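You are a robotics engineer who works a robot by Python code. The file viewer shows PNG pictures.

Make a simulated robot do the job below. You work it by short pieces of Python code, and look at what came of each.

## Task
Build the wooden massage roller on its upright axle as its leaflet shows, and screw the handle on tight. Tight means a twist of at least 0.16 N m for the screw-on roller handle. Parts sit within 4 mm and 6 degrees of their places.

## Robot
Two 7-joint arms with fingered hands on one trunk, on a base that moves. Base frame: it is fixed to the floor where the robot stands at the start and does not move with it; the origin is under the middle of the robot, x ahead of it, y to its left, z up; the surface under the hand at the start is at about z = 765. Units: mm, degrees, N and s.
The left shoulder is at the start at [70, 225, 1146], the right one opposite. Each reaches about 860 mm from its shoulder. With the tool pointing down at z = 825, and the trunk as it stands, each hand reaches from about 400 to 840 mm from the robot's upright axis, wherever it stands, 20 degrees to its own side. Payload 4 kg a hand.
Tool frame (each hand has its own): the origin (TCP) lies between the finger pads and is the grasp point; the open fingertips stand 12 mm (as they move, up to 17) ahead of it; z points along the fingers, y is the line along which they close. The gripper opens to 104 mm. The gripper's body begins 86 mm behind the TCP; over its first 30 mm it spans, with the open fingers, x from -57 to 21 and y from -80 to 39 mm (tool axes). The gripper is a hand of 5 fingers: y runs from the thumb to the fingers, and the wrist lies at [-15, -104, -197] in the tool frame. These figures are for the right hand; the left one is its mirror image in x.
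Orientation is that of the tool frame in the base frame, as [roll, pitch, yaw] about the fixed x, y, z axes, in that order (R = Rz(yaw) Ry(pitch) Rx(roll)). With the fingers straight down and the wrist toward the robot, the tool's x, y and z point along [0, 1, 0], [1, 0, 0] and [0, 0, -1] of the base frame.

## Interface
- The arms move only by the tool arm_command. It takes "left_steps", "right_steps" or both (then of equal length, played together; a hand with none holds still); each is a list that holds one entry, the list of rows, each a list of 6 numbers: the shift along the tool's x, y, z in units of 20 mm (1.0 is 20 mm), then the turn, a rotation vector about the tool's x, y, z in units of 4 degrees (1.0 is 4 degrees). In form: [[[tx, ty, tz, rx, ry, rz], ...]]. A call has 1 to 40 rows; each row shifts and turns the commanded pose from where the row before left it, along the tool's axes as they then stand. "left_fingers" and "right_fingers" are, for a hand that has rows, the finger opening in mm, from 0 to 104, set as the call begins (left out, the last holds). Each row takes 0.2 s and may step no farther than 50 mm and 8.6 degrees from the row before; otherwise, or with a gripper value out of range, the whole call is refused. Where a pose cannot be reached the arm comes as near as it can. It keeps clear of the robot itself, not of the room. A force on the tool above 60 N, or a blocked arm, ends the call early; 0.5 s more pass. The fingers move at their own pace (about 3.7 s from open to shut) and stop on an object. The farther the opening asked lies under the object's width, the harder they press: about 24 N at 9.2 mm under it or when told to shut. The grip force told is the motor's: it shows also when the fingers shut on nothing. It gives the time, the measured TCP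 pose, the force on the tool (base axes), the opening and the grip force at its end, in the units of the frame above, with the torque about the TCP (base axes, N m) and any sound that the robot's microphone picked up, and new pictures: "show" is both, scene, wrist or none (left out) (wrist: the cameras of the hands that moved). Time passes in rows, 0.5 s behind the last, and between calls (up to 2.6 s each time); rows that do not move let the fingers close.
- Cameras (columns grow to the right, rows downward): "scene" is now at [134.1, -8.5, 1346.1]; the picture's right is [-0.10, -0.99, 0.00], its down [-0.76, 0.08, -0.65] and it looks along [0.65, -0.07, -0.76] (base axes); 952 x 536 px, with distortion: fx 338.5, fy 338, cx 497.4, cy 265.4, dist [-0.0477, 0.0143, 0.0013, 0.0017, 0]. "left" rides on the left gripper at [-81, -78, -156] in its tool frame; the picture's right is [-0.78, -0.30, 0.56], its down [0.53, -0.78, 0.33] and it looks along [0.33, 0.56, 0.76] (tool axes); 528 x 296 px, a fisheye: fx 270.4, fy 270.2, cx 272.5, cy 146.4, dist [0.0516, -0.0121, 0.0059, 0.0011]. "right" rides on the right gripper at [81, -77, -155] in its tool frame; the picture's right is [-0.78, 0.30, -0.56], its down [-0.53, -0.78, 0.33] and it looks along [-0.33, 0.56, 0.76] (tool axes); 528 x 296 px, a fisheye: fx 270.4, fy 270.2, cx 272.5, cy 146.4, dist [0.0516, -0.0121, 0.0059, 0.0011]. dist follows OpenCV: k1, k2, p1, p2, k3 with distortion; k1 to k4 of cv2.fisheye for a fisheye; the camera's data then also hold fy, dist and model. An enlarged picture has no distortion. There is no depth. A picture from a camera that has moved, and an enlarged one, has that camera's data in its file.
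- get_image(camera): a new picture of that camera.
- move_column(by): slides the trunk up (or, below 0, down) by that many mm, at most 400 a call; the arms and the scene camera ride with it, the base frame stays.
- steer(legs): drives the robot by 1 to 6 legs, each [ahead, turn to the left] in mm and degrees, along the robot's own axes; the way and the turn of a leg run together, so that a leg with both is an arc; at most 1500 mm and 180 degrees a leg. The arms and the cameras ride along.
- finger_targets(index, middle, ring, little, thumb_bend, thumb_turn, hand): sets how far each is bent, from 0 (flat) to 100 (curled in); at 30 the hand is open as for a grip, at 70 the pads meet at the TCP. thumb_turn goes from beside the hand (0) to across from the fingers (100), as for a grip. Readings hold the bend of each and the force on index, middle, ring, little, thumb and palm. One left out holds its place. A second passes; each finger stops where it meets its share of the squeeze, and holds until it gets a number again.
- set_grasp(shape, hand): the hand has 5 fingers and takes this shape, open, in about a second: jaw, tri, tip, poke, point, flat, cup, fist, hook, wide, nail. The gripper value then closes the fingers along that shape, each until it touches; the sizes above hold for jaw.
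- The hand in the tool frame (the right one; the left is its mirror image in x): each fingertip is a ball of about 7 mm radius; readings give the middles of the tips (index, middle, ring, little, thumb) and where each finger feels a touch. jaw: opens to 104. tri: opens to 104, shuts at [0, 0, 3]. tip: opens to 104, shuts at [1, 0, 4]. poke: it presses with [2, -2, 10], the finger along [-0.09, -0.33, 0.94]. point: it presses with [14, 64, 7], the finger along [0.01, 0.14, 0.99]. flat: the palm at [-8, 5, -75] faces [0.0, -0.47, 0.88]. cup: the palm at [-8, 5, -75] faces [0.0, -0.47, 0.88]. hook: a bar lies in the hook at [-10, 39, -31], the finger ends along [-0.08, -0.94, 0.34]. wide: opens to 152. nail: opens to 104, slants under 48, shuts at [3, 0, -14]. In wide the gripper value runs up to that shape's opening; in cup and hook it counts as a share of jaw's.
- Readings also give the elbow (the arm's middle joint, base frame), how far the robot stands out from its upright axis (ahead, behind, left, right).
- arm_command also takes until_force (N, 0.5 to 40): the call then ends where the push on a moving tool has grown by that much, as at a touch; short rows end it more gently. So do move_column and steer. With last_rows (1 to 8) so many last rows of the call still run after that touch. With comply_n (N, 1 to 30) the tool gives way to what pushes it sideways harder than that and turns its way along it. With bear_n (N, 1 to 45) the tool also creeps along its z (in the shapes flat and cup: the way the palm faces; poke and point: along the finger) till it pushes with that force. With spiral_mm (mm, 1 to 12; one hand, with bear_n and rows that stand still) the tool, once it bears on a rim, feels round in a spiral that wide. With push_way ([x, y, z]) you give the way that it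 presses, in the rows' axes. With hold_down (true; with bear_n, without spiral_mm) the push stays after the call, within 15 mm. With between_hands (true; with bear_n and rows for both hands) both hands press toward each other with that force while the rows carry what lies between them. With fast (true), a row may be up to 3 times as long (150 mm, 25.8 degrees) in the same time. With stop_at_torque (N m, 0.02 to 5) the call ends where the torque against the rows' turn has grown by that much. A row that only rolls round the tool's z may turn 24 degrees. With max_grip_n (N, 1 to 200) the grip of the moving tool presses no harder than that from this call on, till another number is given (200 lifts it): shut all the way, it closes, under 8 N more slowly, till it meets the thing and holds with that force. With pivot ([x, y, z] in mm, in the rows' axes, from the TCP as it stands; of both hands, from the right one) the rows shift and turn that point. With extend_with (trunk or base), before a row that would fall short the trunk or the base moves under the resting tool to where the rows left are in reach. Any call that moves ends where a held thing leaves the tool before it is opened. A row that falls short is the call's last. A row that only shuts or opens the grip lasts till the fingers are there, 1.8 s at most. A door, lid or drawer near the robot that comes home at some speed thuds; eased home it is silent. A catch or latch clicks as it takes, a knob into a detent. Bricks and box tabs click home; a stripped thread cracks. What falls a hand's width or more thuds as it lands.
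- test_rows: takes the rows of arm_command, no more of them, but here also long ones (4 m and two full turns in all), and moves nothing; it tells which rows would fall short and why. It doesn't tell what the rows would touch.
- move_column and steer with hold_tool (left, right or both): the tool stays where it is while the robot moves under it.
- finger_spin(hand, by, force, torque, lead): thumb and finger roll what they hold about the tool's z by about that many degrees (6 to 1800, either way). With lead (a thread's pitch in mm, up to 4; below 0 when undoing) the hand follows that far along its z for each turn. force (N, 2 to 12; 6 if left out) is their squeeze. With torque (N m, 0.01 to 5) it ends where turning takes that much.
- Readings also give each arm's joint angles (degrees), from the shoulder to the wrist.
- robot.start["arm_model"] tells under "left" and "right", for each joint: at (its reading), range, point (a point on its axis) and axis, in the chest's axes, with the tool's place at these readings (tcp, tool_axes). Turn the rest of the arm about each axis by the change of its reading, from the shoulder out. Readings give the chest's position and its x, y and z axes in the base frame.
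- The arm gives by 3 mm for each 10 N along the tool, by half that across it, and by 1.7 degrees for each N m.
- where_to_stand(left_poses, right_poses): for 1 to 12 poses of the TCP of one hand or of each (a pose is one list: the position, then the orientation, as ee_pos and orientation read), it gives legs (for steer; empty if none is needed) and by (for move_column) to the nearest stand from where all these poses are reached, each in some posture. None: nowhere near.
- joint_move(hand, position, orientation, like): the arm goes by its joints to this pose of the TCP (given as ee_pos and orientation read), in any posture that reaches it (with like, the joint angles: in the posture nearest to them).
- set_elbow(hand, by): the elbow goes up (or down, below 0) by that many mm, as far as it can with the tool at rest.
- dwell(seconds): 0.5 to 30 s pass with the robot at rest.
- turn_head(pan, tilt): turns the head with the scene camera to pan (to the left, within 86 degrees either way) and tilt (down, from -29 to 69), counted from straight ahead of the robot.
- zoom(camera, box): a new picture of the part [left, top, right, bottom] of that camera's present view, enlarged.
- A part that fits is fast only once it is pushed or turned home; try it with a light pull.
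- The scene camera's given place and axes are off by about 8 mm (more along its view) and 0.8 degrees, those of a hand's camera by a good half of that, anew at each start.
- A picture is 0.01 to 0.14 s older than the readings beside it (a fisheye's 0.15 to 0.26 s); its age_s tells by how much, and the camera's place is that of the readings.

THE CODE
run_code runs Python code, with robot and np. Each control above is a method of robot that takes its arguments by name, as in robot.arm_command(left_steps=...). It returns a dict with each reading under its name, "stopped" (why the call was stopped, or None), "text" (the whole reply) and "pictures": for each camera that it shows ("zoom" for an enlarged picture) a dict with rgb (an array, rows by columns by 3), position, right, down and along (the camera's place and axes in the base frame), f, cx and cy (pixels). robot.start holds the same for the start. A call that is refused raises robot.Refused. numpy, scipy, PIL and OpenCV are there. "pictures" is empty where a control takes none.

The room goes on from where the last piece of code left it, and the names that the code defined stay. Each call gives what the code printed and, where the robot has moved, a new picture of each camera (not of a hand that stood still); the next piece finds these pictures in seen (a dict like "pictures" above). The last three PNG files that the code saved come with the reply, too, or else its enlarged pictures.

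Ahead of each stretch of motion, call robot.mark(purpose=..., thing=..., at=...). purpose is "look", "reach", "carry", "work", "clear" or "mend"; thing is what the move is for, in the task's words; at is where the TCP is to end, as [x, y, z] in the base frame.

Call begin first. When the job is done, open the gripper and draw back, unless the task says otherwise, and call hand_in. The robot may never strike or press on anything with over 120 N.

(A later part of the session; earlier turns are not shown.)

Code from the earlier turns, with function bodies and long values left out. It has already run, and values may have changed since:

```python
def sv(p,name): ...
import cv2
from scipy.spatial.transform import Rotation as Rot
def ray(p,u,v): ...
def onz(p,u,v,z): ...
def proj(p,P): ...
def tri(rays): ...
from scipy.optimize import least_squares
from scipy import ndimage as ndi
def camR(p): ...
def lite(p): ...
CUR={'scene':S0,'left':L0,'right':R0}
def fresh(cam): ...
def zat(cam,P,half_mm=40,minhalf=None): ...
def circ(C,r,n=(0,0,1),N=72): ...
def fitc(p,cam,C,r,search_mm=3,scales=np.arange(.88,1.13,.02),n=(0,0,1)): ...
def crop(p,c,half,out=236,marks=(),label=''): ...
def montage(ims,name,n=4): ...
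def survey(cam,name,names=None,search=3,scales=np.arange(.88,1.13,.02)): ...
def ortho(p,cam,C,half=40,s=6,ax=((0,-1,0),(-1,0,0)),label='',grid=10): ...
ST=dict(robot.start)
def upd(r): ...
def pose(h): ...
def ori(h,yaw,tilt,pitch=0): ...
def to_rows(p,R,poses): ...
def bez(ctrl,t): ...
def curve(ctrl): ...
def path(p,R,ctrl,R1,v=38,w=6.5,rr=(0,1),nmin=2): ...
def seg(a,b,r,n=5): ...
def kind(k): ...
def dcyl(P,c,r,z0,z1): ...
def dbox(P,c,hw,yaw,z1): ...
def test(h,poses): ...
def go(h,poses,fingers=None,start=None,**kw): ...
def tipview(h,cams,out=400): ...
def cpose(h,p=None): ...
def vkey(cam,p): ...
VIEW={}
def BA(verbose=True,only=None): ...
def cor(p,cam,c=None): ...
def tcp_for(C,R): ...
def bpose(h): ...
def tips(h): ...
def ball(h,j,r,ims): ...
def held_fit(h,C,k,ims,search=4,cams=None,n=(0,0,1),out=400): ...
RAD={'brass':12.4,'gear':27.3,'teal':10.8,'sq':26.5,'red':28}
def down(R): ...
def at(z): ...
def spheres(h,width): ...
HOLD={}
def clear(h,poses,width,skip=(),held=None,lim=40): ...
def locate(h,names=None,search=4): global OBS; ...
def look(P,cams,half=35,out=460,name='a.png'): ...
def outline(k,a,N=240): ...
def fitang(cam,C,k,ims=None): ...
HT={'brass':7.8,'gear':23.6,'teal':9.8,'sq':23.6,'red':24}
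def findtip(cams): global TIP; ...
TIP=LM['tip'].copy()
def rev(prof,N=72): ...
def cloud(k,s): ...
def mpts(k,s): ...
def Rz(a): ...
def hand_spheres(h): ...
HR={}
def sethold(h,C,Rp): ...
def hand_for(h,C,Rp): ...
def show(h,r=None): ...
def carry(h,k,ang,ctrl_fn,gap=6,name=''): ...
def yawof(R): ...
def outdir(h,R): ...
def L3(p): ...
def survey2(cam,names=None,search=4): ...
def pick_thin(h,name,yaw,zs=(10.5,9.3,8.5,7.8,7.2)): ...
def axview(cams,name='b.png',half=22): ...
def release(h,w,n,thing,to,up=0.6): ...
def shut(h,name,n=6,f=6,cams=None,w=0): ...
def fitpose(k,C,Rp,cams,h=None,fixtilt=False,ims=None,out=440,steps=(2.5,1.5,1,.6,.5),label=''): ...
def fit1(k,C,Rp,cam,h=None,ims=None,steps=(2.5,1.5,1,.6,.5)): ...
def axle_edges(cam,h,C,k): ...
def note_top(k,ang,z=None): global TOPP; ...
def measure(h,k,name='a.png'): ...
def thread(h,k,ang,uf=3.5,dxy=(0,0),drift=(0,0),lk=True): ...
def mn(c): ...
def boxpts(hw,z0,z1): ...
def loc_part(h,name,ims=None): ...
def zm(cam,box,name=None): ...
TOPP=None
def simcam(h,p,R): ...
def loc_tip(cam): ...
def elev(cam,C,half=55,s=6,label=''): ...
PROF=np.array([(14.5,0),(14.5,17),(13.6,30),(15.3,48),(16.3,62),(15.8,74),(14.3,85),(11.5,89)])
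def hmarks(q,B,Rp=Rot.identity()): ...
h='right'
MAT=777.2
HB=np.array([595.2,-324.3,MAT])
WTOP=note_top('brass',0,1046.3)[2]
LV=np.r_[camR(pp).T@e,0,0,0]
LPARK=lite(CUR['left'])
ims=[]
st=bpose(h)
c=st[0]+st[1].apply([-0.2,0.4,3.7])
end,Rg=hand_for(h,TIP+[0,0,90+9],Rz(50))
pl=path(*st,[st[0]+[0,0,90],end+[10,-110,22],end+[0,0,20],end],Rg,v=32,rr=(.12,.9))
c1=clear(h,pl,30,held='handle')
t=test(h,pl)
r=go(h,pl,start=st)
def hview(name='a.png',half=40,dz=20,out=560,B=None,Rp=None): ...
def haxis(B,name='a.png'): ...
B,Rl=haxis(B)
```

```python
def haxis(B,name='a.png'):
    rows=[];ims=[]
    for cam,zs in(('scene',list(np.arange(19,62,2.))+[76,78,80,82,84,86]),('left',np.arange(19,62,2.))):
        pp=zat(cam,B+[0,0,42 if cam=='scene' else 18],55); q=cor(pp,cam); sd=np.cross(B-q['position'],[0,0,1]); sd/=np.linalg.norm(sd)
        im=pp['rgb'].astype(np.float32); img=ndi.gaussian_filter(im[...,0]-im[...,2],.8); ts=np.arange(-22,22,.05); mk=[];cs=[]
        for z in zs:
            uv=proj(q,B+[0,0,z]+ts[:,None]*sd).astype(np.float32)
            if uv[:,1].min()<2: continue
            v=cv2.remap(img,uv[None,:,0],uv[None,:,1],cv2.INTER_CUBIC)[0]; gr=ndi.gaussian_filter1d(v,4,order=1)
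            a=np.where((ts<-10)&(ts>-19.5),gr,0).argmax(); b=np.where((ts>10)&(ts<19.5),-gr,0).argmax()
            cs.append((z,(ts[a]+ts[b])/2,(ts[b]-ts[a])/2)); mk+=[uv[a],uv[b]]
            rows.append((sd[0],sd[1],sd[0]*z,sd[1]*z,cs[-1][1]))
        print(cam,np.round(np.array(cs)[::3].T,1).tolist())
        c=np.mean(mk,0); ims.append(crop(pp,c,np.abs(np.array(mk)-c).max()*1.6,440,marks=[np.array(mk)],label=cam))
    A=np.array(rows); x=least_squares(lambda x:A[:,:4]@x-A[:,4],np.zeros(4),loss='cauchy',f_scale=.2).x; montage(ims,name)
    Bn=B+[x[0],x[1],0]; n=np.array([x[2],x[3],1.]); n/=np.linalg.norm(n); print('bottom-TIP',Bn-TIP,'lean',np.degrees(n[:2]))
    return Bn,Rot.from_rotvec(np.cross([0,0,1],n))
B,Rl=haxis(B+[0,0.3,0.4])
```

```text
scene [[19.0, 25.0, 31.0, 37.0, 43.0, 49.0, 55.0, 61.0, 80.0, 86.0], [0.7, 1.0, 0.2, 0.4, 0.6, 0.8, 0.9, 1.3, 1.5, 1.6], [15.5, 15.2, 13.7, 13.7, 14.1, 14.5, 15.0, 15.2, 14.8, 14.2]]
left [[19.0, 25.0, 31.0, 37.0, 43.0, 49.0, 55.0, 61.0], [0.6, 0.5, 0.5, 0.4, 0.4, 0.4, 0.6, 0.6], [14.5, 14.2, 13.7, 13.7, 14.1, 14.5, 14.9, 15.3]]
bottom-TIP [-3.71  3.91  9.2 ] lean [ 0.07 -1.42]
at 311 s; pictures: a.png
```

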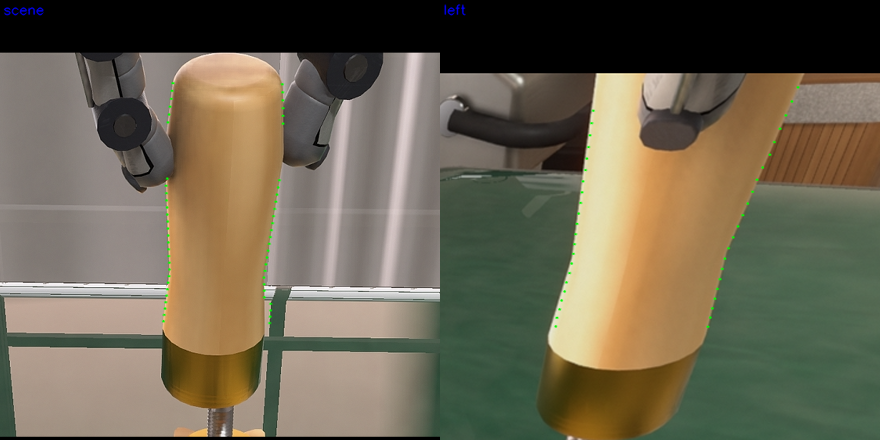

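```python
def leanR(lx,ly): n=np.array([np.radians(lx),np.radians(ly),1]); n/=np.linalg.norm(n); return Rot.from_rotvec(np.cross([0,0,1],n))
Rl=leanR(-0.2,-1.3); B=TIP+[-3.35,3.7,9.0]; sethold(h,B+Rl.apply([0,0,90]),Rl)
st=bpose(h); end,Rg=hand_for(h,TIP+[-0.3,0.3,92],Rz(0))
pl=path(*st,[end+[0,0,3],end],Rg,v=3.5,nmin=3)
r=go(h,pl,start=st,until_force=2.5); show(h,r)
for cam in('scene','left','right'): fresh(cam)
print(CUR['left']['position']-LPARK['position']); VIEW[vkey('left',CUR['left'])]=LV
B,Rl=haxis(TIP+[0,0,2]); hview('b.png',half=24,dz=2,out=500,B=B,Rp=Rl)
```

```text
hold [ -0.38  -0.41 -17.39]
t 312.4 {'ee_pos': [573.9, -71.9, 1138.3], 'orientation': [-179.2, -0.5, -169.9], 'wrist_force': [-0.7, -0.2, -0.5], 'ft_torque': [-0.01, -0.03, 0.01], 'width': 27.8, 'grasp_force': 7.9, 'finger forces': [6.5, 0.0, 0.1, 0.0, 6.3, 0.0], 'joint angles': [97.6, 21.0, -64.0, 60.0, 113.4, -98.0, -51.0]} tips [0.2, 21.2, 4.4] [-0.6, -20.9, 3.3]
[ 0.2  0.2 -0.2]
scene [[19.0, 25.0, 31.0, 37.0, 43.0, 49.0, 55.0, 61.0, 80.0, 86.0], [0.0, 0.1, 0.1, 0.1, 0.1, 0.2, 0.2, 1.6, 0.3, 0.2], [14.8, 14.2, 13.7, 13.7, 14.2, 14.6, 15.0, 14.1, 14.8, 14.0]]
left [[19.0, 25.0, 31.0, 37.0, 43.0, 49.0, 55.0, 61.0], [-0.0, -0.1, -0.1, -0.3, -0.2, -0.2, -0.2, 0.0], [14.7, 14.2, 13.8, 13.7, 14.1, 14.5, 14.8, 15.3]]
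bottom-TIP [0.07 0.06 2.  ] lean [ 0.19 -0.27]
at 312 s; pictures: scene, right, a.png, b.png
```

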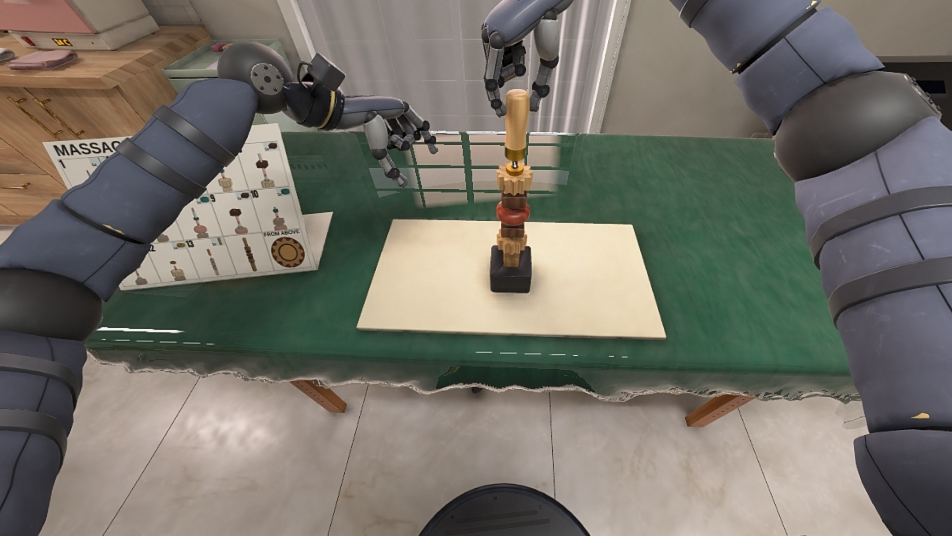

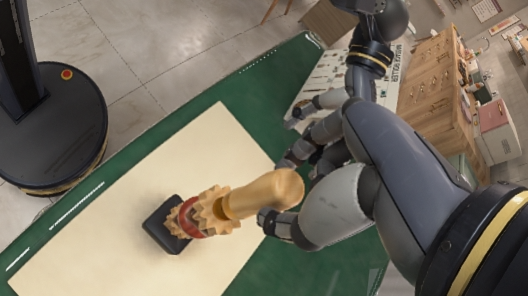

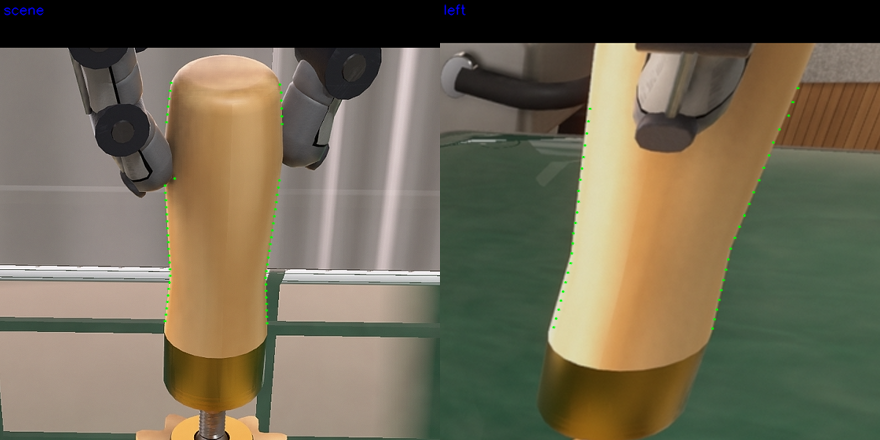

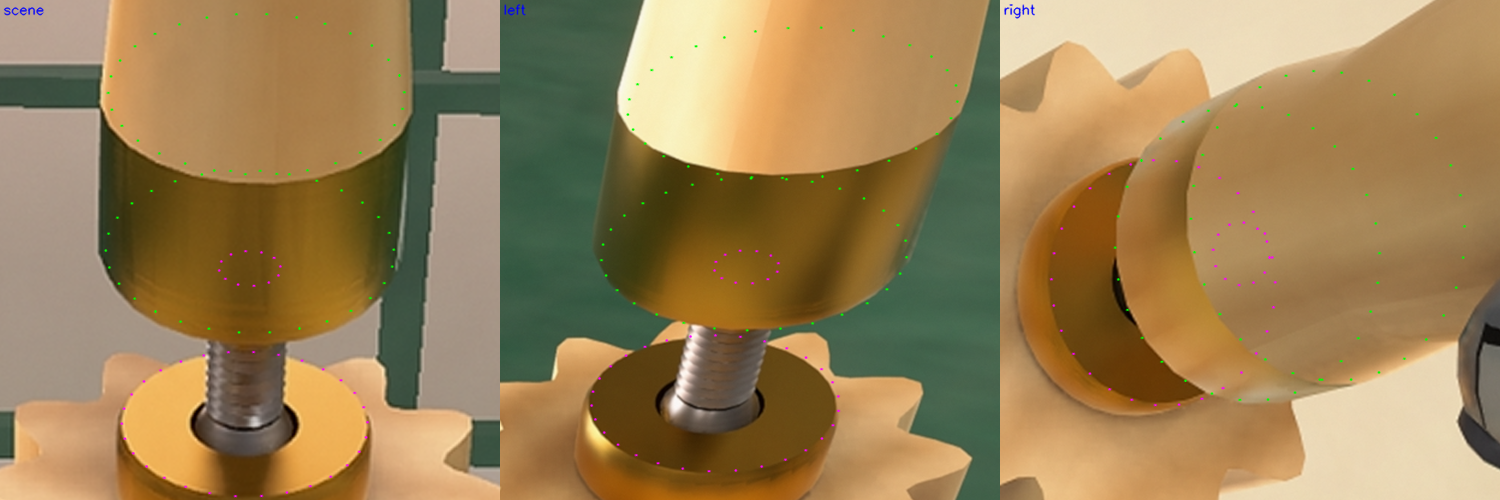

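```python
st=bpose(h); pl=[(st[0]-[0,0,z],st[1]) for z in np.arange(1.2,19.5,1.2)]
r=go(h,pl,start=st,until_force=2.5); show(h,r); print([l for l in r['text'].split('\n') if 'sound' in l or 'click' in l])
def hheight(z0,name='b.png'):
    for cam in('scene','left'): fresh(cam)
    VIEW[vkey('left',CUR['left'])]=LV+np.r_[camR(CUR['left']).T@(LPARK['position']-CUR['left']['position']),0,0,0]
    out=[];ims=[]
    for cam in('scene','left'):
        P=TIP+[0,0,-2]; pp=zat(cam,P,34); q=cor(pp,cam); img=ndi.gaussian_filter(pp['rgb'].astype(np.float32),(.8,.8,0))
        d=np.r_[(q['position']-TIP)[:2],0]; d/=np.linalg.norm(d); zs=np.arange(-4,26,.05); v=0
        for a in np.arange(-30,31,5):
            uv=proj(q,TIP+Rz(a).apply(d)*14.8+zs[:,None]*np.array([0,0,1])).astype(np.float32); v=v+cv2.remap(img,uv[None,:,0],uv[None,:,1],cv2.INTER_CUBIC)[0]
        gr=ndi.gaussian_filter1d(v.sum(1),4,order=1); out.append(zs[gr.argmax()]-17.0)
        c=proj(q,P)[0]; hw=np.linalg.norm(proj(q,circ(P,30,P-q['position'],12))-c,axis=1).mean()
        ims.append(crop(pp,c,hw,460,marks=[proj(q,circ(TIP+[0,0,out[-1]+17],14.8,N=30)),proj(q,circ(TOPP[1],12.5,N=30))],label=cam))
    print('foot over tip',np.round(out,2),'gap to washer',np.round(np.array(out)+TIP[2]-WTOP,2)); montage(ims,name); return np.mean(out)
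z=hheight(0)
```

```text
STOPPED: stopped in row 13 (right hand): the force on the tool changed by as much as was asked; the commanded pose now lies on the row's line, as far along as the tool got
t 315.6 {'ee_pos': [572.5, -72.1, 1127.3], 'orientation': [-179.3, -0.5, -169.9], 'wrist_force': [0.3, 0.0, -0.3], 'ft_torque': [0.01, 0.01, 0.03], 'width': 27.5, 'grasp_force': 7.7, 'finger forces': [6.5, 0.0, 0.0, 0.1, 6.6, 0.0], 'joint angles': [96.1, 21.6, -63.9, 61.6, 112.8, -97.1, -51.0]} tips [0.2, 21.2, 4.4] [-0.6, -20.9, 3.3]
[]
foot over tip [-10.25  -9.75] gap to washer [7.52 8.02]
at 316 s; pictures: scene, right, b.png
```

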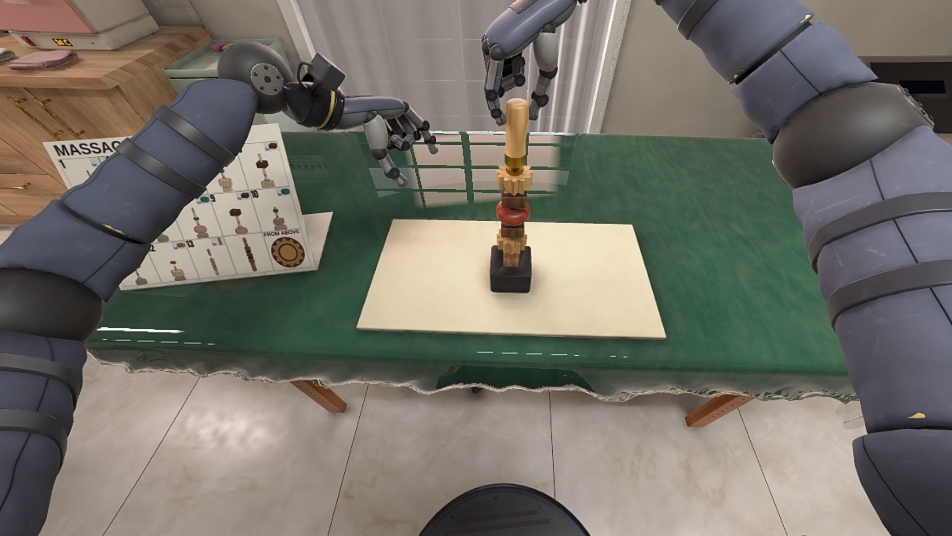

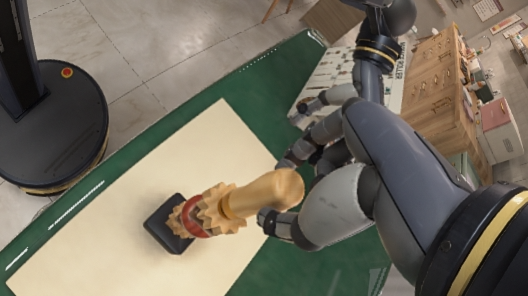

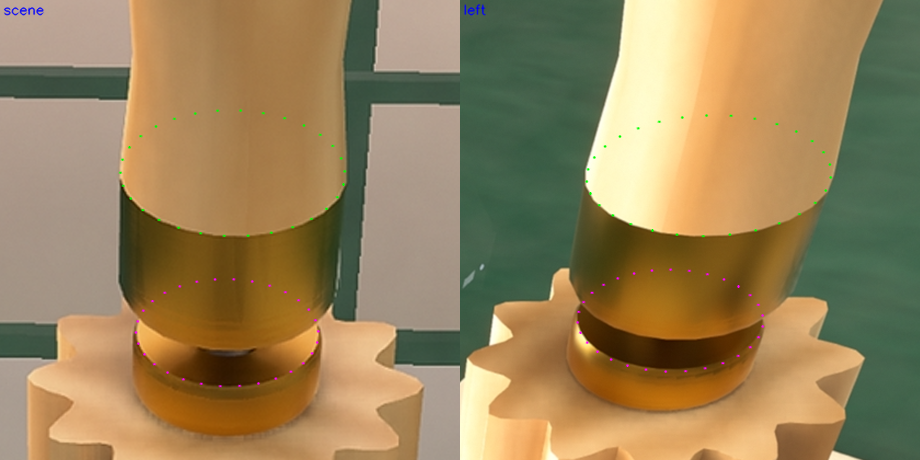

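```python
p,R=bpose(h); robot.mark(purpose='work',thing='screw-on roller handle',at=L3(np.r_[TIP[:2],1120]))
r=upd(robot.finger_spin(hand='right',by=270,force=6,torque=0.1,lead=1.5)); show(h,r)
print([l for l in r['text'].split('\n') if not l.startswith(('left_','right_','chest','trunk','robot x','stands','head'))]); print({k:v for k,v in r.items() if k not in robot.start and k!='pictures'})
z=hheight(0)
```

```text
t 330.2 {'ee_pos': [574.0, -74.4, 1124.7], 'orientation': [-179.3, -0.5, -169.9], 'wrist_force': [0.6, 0.0, -0.3], 'ft_torque': [0.01, -0.02, 0.0], 'width': 33.5, 'grasp_force': 0.0, 'finger forces': [0.1, 0.1, 0.0, 0.0, 0.1, 0.0], 'joint angles': [95.9, 21.8, -63.9, 61.8, 112.7, -97.0, -51.0]} tips [6.8, 24.5, 4.2] [-7.6, -22.7, 2.9]
['time_s: 330.2', 'fingers rolled: 268.0', 'strokes: 7']
{'fingers rolled': 268.0, 'strokes': 7}
foot over tip [-11.45 -11.65] gap to washer [6.32 6.12]
at 330 s; pictures: scene, right, b.png
```

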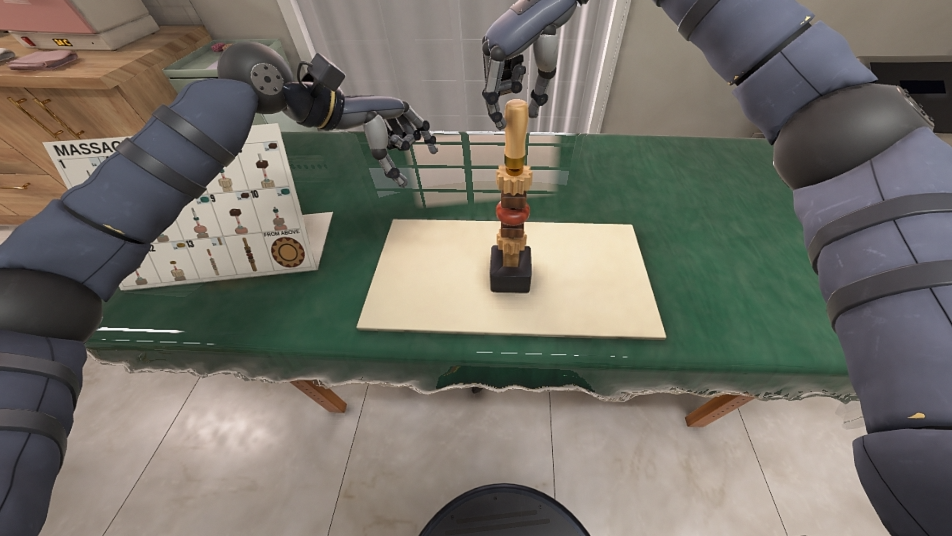

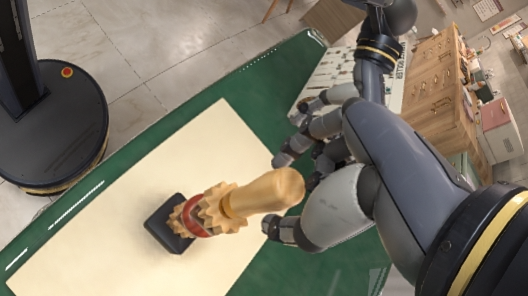

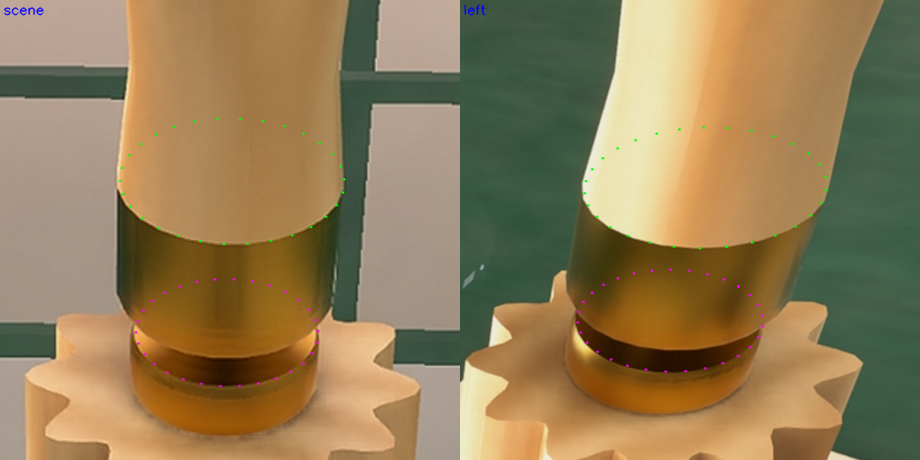

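```python
def extra(r): print([l for l in r['text'].split('\n') if not l.startswith(('left_','right_','chest','trunk','robot x','stands','head'))])
def standview(name='a.png'):
    ims=[]
    for cam in('scene','left'):
        P=np.array([574,-73,880.]); pp=zat(cam,P,130); q=cor(pp,cam); c=proj(q,P)[0]; hw=np.linalg.norm(proj(q,circ(P,125,P-q['position'],12))-c,axis=1).mean()
        ims.append(crop(pp,c,hw,520,marks=[proj(q,boxpts(40,830,830))]))
    montage(ims,name)
r=upd(robot.finger_spin(hand='right',by=1080,force=6,torque=0.1,lead=2.0)); show(h,r); extra(r)
z=hheight(0); standview()
```

```text
t 383.8 {'ee_pos': [574.3, -73.9, 1118.8], 'orientation': [-179.3, -0.5, -169.9], 'wrist_force': [-0.6, -1.1, 0.0], 'ft_torque': [-0.01, 0.02, -0.01], 'width': 34.7, 'grasp_force': 0.0, 'finger forces': [0.0, 0.0, 0.0, 0.0, 0.0, 0.0], 'joint angles': [95.2, 22.1, -63.9, 62.5, 112.4, -96.5, -51.1]} tips [7.1, 25.5, 4.2] [-6.0, -22.6, 2.8]
['time_s: 383.8', 'fingers rolled: 1081.0', 'strokes: 26']
foot over tip [-15.3  -15.35] gap to washer [2.47 2.42]
at 384 s; pictures: scene, right, b.png, a.png
```

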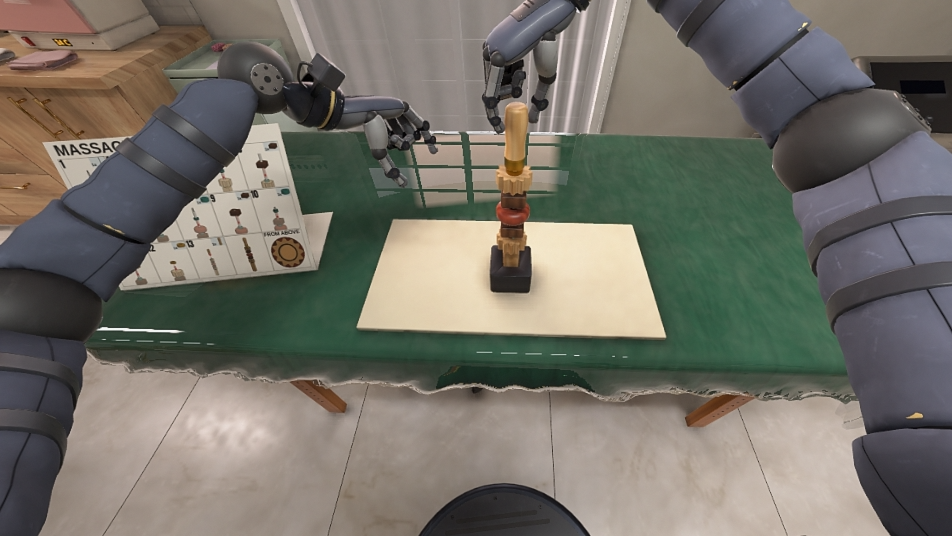

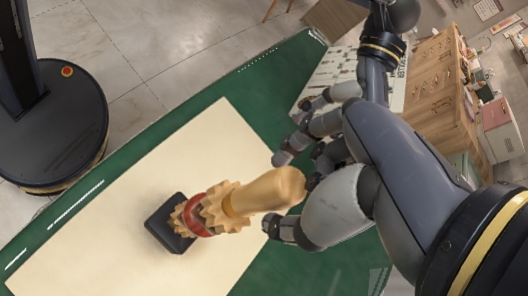

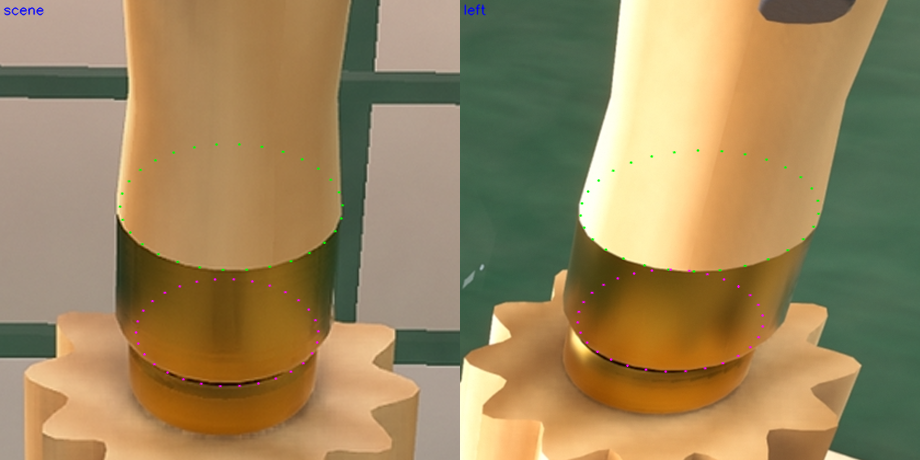

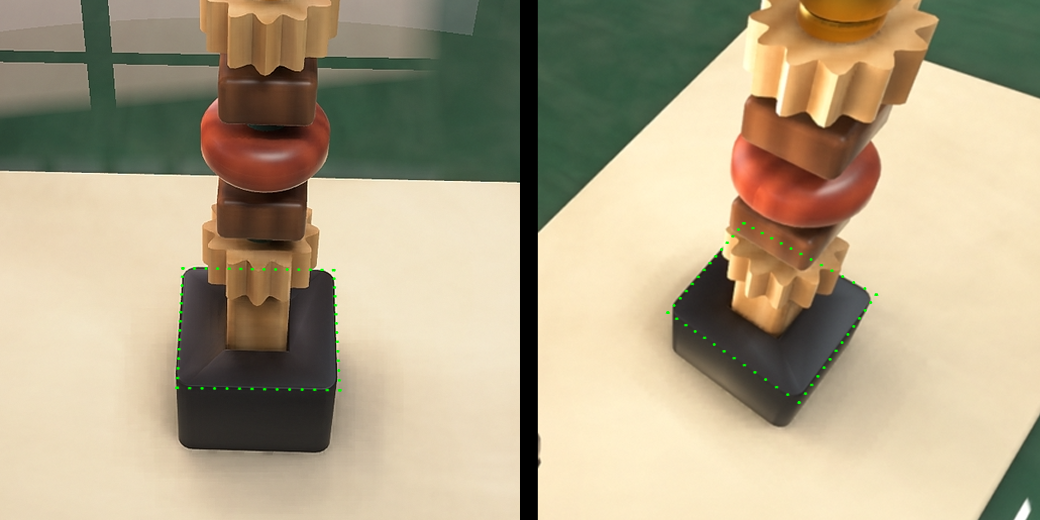

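```python
r=upd(robot.finger_spin(hand='right',by=720,force=6,torque=0.1,lead=1.25)); show(h,r); extra(r)
z=hheight(0); standview()
```

```text
t 423.9 {'ee_pos': [573.7, -72.8, 1115.9], 'orientation': [-179.3, -0.5, -169.9], 'wrist_force': [0.5, -0.2, 0.0], 'ft_torque': [-0.02, -0.01, 0.0], 'width': 32.9, 'grasp_force': 0.1, 'finger forces': [0.1, 0.0, 0.0, 0.1, 0.0, 0.0], 'joint angles': [94.9, 22.2, -63.9, 62.8, 112.3, -96.3, -51.1]} tips [5.8, 25.9, 4.1] [-6.9, -21.5, 3.2]
['time_s: 423.9', 'fingers rolled: 720.0', 'strokes: 19']
foot over tip [-15.4  -15.55] gap to washer [2.37 2.22]
at 424 s; pictures: scene, b.png, a.png
```

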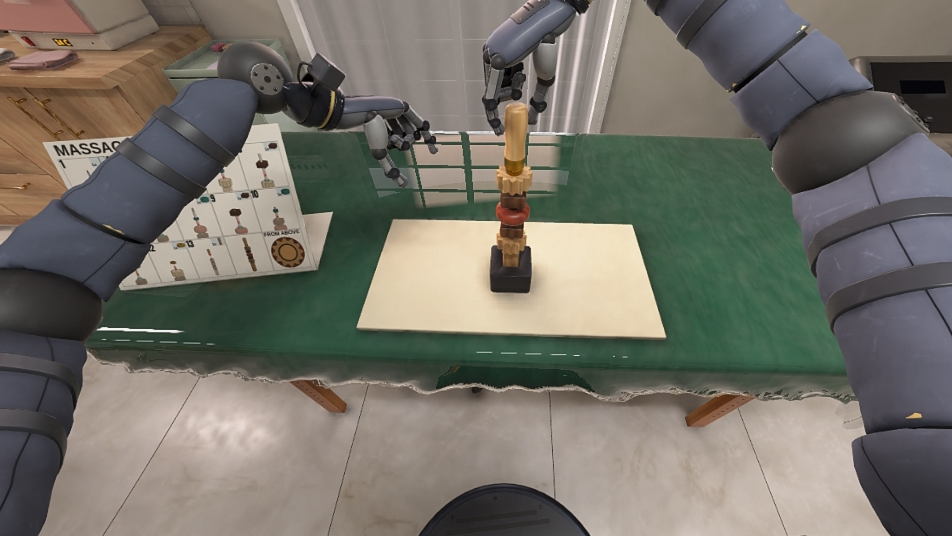

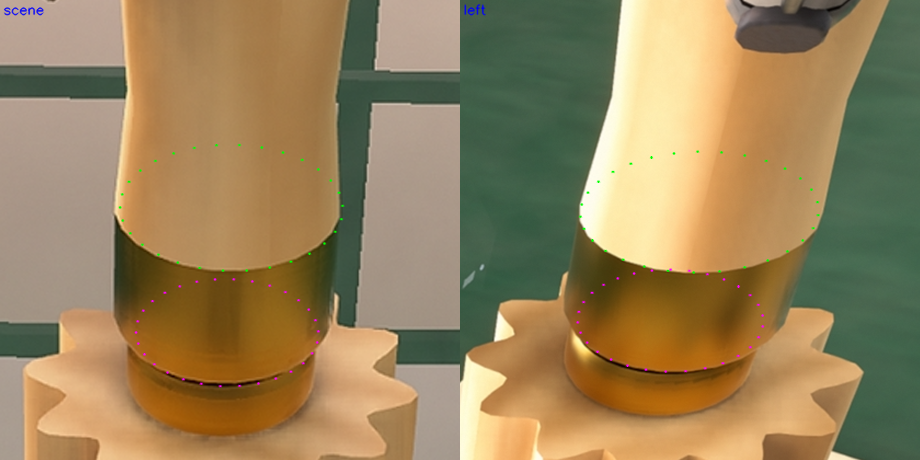

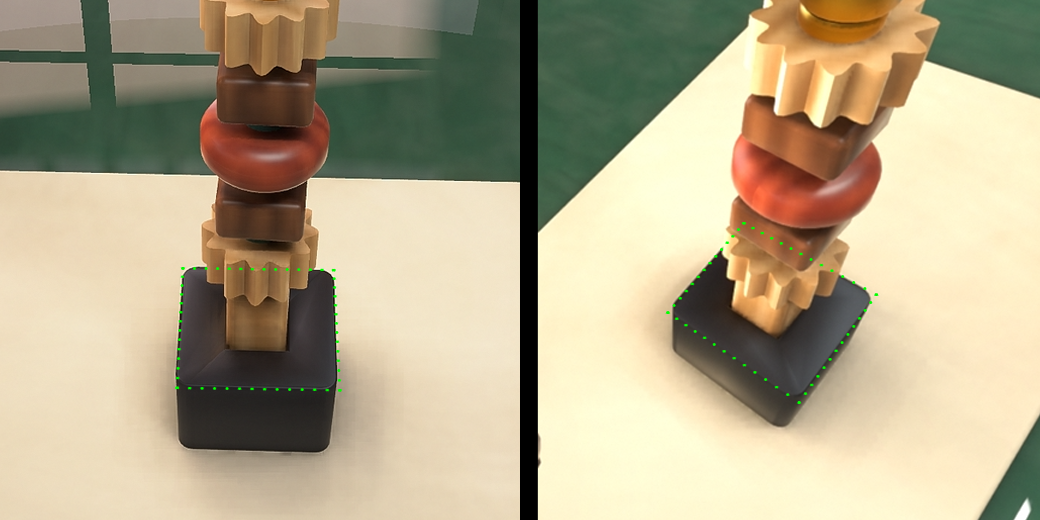

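```python
def unwrap(cam='scene',z0=22,z1=52):
    fresh(cam); B=TIP+[0,0.5,-15.4]; pp=zat(cam,B+[0,0,45],50); q=cor(pp,cam); d=np.r_[(q['position']-B)[:2],0]; a0=np.arctan2(d[1],d[0])
    A,Zz=np.meshgrid(a0+np.radians(np.arange(-70,70,.25)),np.arange(86,18,-.25)); rr=np.interp(Zz,[17,33,66,86],[14.9,13.6,15.6,14.1])
    P=np.stack([B[0]+rr*np.cos(A),B[1]+rr*np.sin(A),B[2]+Zz],-1); uv=proj(q,P.reshape(-1,3)).reshape(*A.shape,2).astype(np.float32)
    return cv2.remap(np.ascontiguousarray(pp['rgb']),uv[...,0],uv[...,1],cv2.INTER_CUBIC),pp
def topview():
    fresh('right'); P=TIP+[0,0.7,-15.4+90.5]; pp=zat('right',P,26); return ortho(pp,'right',P,20,8,grid=0)
U0,pp0=unwrap(); T0=topview()
r=upd(robot.arm_command(right_steps=[[[0,0.025,-0.04,0,0,0]]*2+[[0]*6]*4],right_fingers=20,max_grip_n=18)); show(h,r); extra(r); print(ST['right_touch'],ST.get('right_mean force'))
U1,pp1=unwrap(); T1=topview()
montage([crop(pp0,(476,268),268,480),crop(pp1,(476,268),268,480)],'a.png'); montage([T0,T1],'b.png')
```

```text
t 426.3 {'ee_pos': [572.7, -72.7, 1117.1], 'orientation': [-179.3, -0.5, -169.9], 'wrist_force': [0.5, -0.5, -1.7], 'ft_torque': [-0.01, 0.02, 0.02], 'width': 26.1, 'grasp_force': 15.4, 'finger forces': [14.8, 0.1, 0.0, 0.1, 14.8, 0.0], 'joint angles': [95.0, 22.1, -63.8, 63.0, 112.3, -96.3, -50.9]} tips [-0.8, 21.6, 4.3] [0.1, -18.8, 2.7]
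['time_s: 426.3', "right joints allow a turn about the tool's z of: [210.0, -30.0]"]
[[0.6, 18.2, 4.2], None, None, None, [0.8, -13.6, 1.8]] [-0.03, -0.23, 0.18]
at 426 s; pictures: scene, right, a.png, b.png
```

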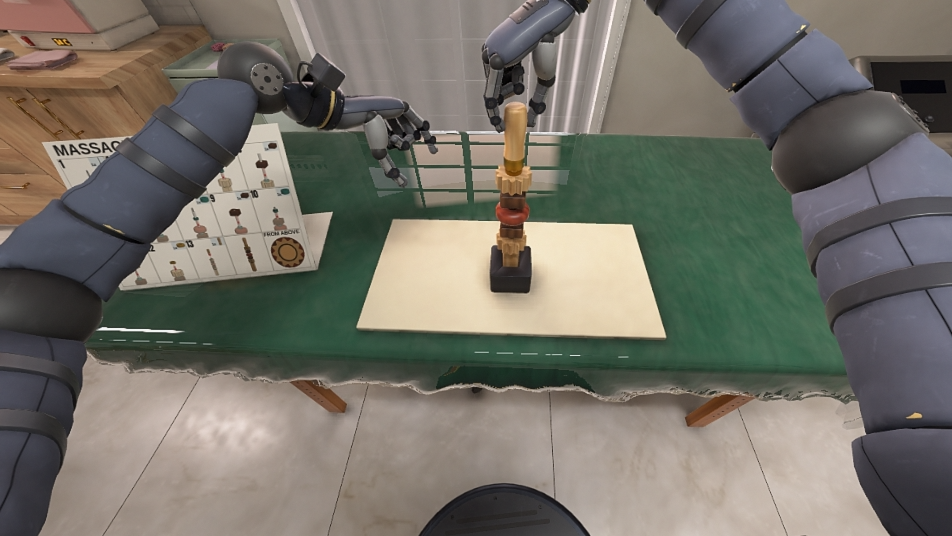

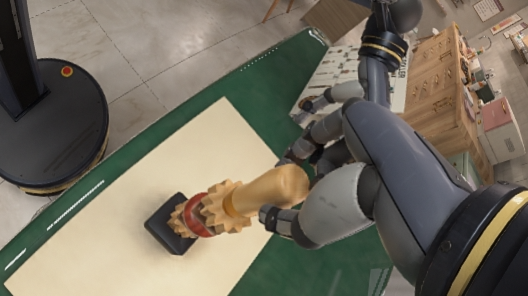

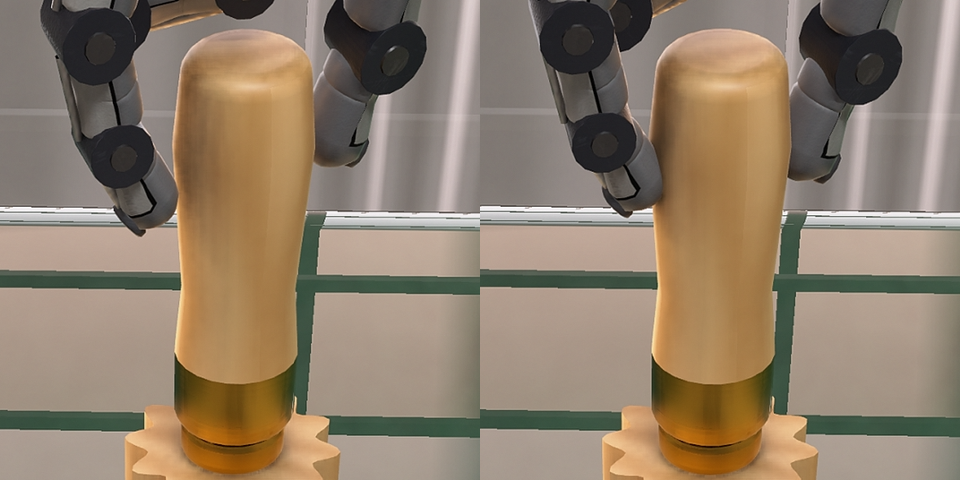

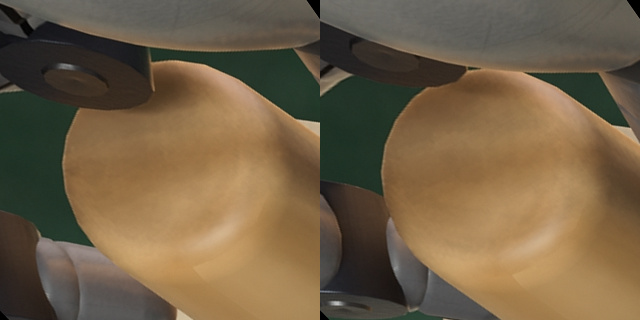

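```python
def twist(deg,step,tq):
    st=bpose(h); c=st[0]+st[1].apply([0,1.6,3.5])
    pl=[(c+Rz(-a).apply(st[0]-c)-[0,0,a/360*2],Rz(-a)*st[1]) for a in np.arange(step,deg+.01,step)]
    r=go(h,pl,start=st,stop_at_torque=tq); show(h,r); extra(r); print(ST['right_touch']); return r
r=twist(30,2,0.22)
U2,pp2=unwrap(); T2=topview(); montage([T1,T2],'c.png')
z=hheight(0); standview()
```

```text
STOPPED: stopped in row 15 (right hand): the torque grew by the amount asked; the commanded pose is now the measured one
t 432.3 {'ee_pos': [572.3, -72.5, 1117.7], 'orientation': [-179.4, -0.3, 161.8], 'wrist_force': [0.5, 0.0, -0.5], 'ft_torque': [0.01, 0.01, 0.22], 'width': 26.1, 'grasp_force': 15.6, 'finger forces': [14.9, 0.0, 0.0, 0.1, 14.8, 0.0], 'joint angles': [95.7, 30.5, -67.0, 79.7, 103.3, -82.2, -19.1]} tips [1.2, 22.1, 4.1] [-0.2, -18.6, 2.3]
['time_s: 432.3', "right joints allow a turn about the tool's z of: [180.0, -60.0]", 'stopped in row 15 (right hand): the torque grew by the amount asked; the commanded pose is now the measured one']
[[-0.1, 18.0, 2.9], None, None, None, [0.0, -14.4, 2.0]]
foot over tip [-15.35 -15.5 ] gap to washer [2.42 2.27]
at 432 s; pictures: scene, right, c.png, b.png, a.png
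```

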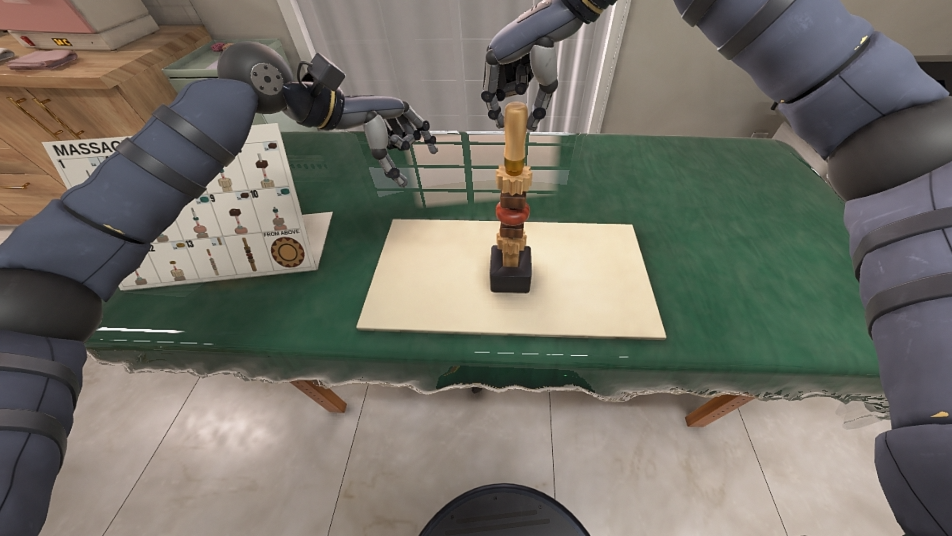

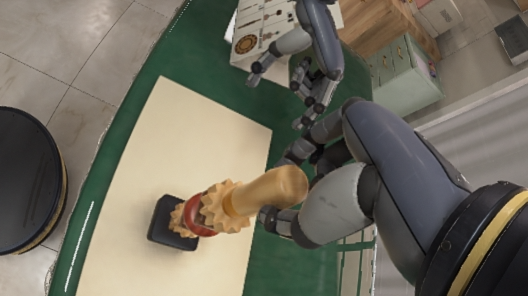

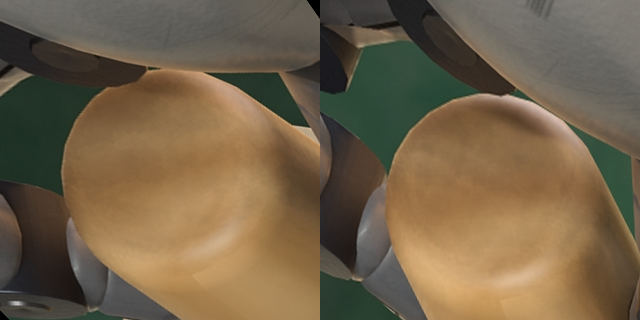

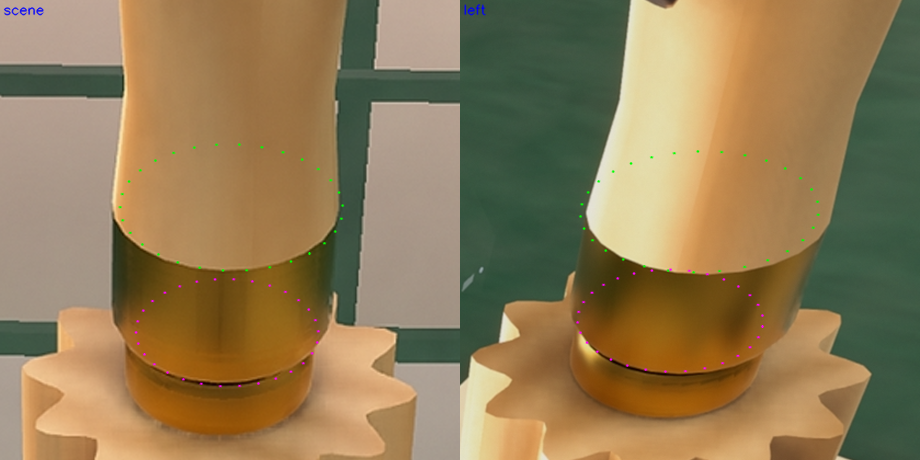

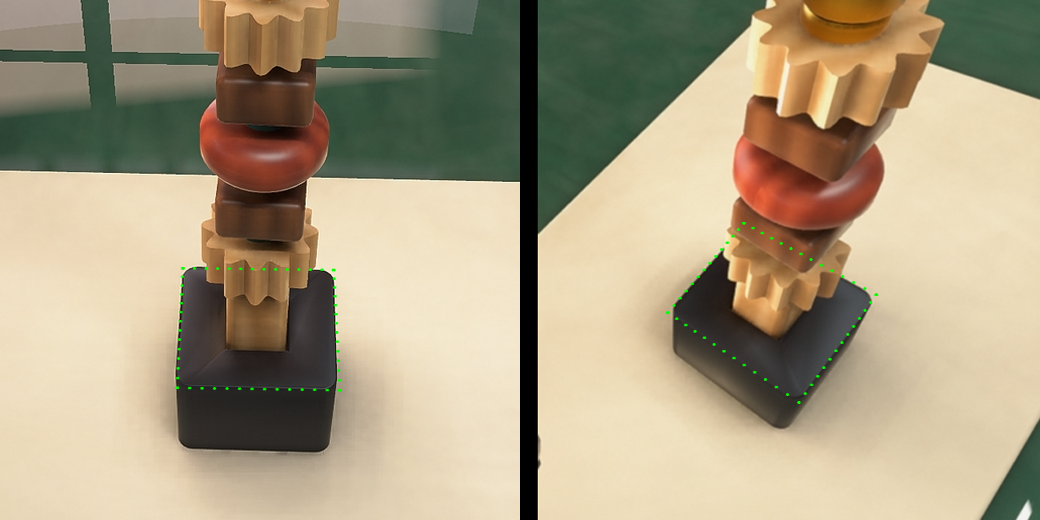

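```python
r=upd(robot.dwell(seconds=0.5)); show(h,r); extra(r)
assert ST['right_ft_torque'][2]>=0.18
fresh(h); st=bpose(h); away=st[0]+[-25,-130,55]
pl=path(*st,[st[0]+[0,0,55],away],ori(h,55,5,0),v=26,rr=(.35,1)); t=test(h,pl); print(t); assert t.startswith('every')
for p_,R_ in pl:
    S=spheres(h,55); P=p_+R_.apply(S[:,:3]); print(round(float((dcyl(P,TIP,16,1040,TIP[2]+75)-S[:,3]).min()),1),end=' ')
st=release(h,56,4,'screw-on roller handle',away,up=0); 
assert ST['right_width']>48
r=go(h,pl,90,start=st); show(h,r); extra(r)
for cam in('scene','left','right'): fresh(cam)
z=hheight(0); B,Rl=haxis(TIP+[0,0,-16.3],'c.png')
ims=[]
for cam in('scene','left','right'):
    P=np.array([574,-73,975.]); pp=zat(cam,P,200); q=cor(pp,cam); c=proj(q,P)[0]; hw=np.linalg.norm(proj(q,circ(P,185,P-q['position'],12))-c,axis=1).mean(); ims.append(crop(pp,c,hw,520,label=cam))
montage(ims,'a.png')
```

```text
t 432.8 {'ee_pos': [572.1, -72.4, 1117.6], 'orientation': [-179.3, -0.3, 161.8], 'wrist_force': [1.1, -0.8, -0.7], 'ft_torque': [0.0, 0.01, 0.22], 'width': 26.1, 'grasp_force': 16.0, 'finger forces': [15.0, 0.1, 0.1, 0.0, 14.7, 0.0], 'joint angles': [95.7, 30.5, -67.0, 79.7, 103.3, -82.2, -19.1]} tips [1.2, 22.1, 4.1] [-0.2, -18.6, 2.3]
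['time_s: 432.8']
every row is in reach
7.5 0.7 2.9 11.6 26.3 47.7 66.5 76.8 80.3 t 435.6 {'ee_pos': [572.9, -72.7, 1116.6], 'orientation': [-179.3, -0.3, 161.4], 'wrist_force': [-0.2, 0.1, 1.0], 'ft_torque': [0.01, 0.02, 0.02], 'width': 56.0, 'grasp_force': 0.1, 'finger forces': [0.0, 0.1, 0.1, 0.1, 0.1, 0.0], 'joint angles': [95.6, 30.6, -67.1, 80.0, 103.0, -81.9, -18.7]} tips [-0.6, 34.7, 3.8] [-0.6, -36.2, 2.8]
t 437.8 {'ee_pos': [547.1, -202.4, 1171.5], 'orientation': [179.8, -5.1, 144.8], 'wrist_force': [-0.3, -0.5, 0.2], 'ft_torque': [0.0, -0.03, -0.03], 'width': 90.0, 'grasp_force': 0.1, 'finger forces': [0.2, 0.1, 0.1, 0.0, 0.0, 0.0], 'joint angles': [99.8, 47.1, -63.1, 84.1, 106.8, -89.1, -9.4]} tips [0.1, 52.1, 3.5] [0.1, -53.4, 2.8]
['time_s: 437.8', "right joints allow a turn about the tool's z of: [160.0, -60.0]"]
foot over tip [-15.4 -16.4] gap to washer [2.37 1.37]
scene [[19.0, 25.0, 31.0, 37.0, 43.0, 49.0, 55.0, 61.0, 80.0, 86.0], [-0.4, -0.4, -0.3, -0.5, -0.4, -0.4, -0.4, -0.4, -0.3, -0.2], [14.8, 14.3, 13.8, 13.7, 14.1, 14.5, 14.9, 15.4, 14.9, 14.2]]
left [[19.0, 25.0, 31.0, 37.0, 43.0, 49.0, 55.0, 61.0], [1.2, 0.9, 0.8, 0.6, 0.7, 0.7, 0.7, 0.7], [14.1, 13.9, 13.4, 13.7, 14.0, 14.5, 14.9, 15.3]]
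bottom-TIP [ -1.2    0.65 -16.3 ] lean [ 0.49 -0.17]
at 438 s; pictures: scene, right, b.png, c.png, a.png
```

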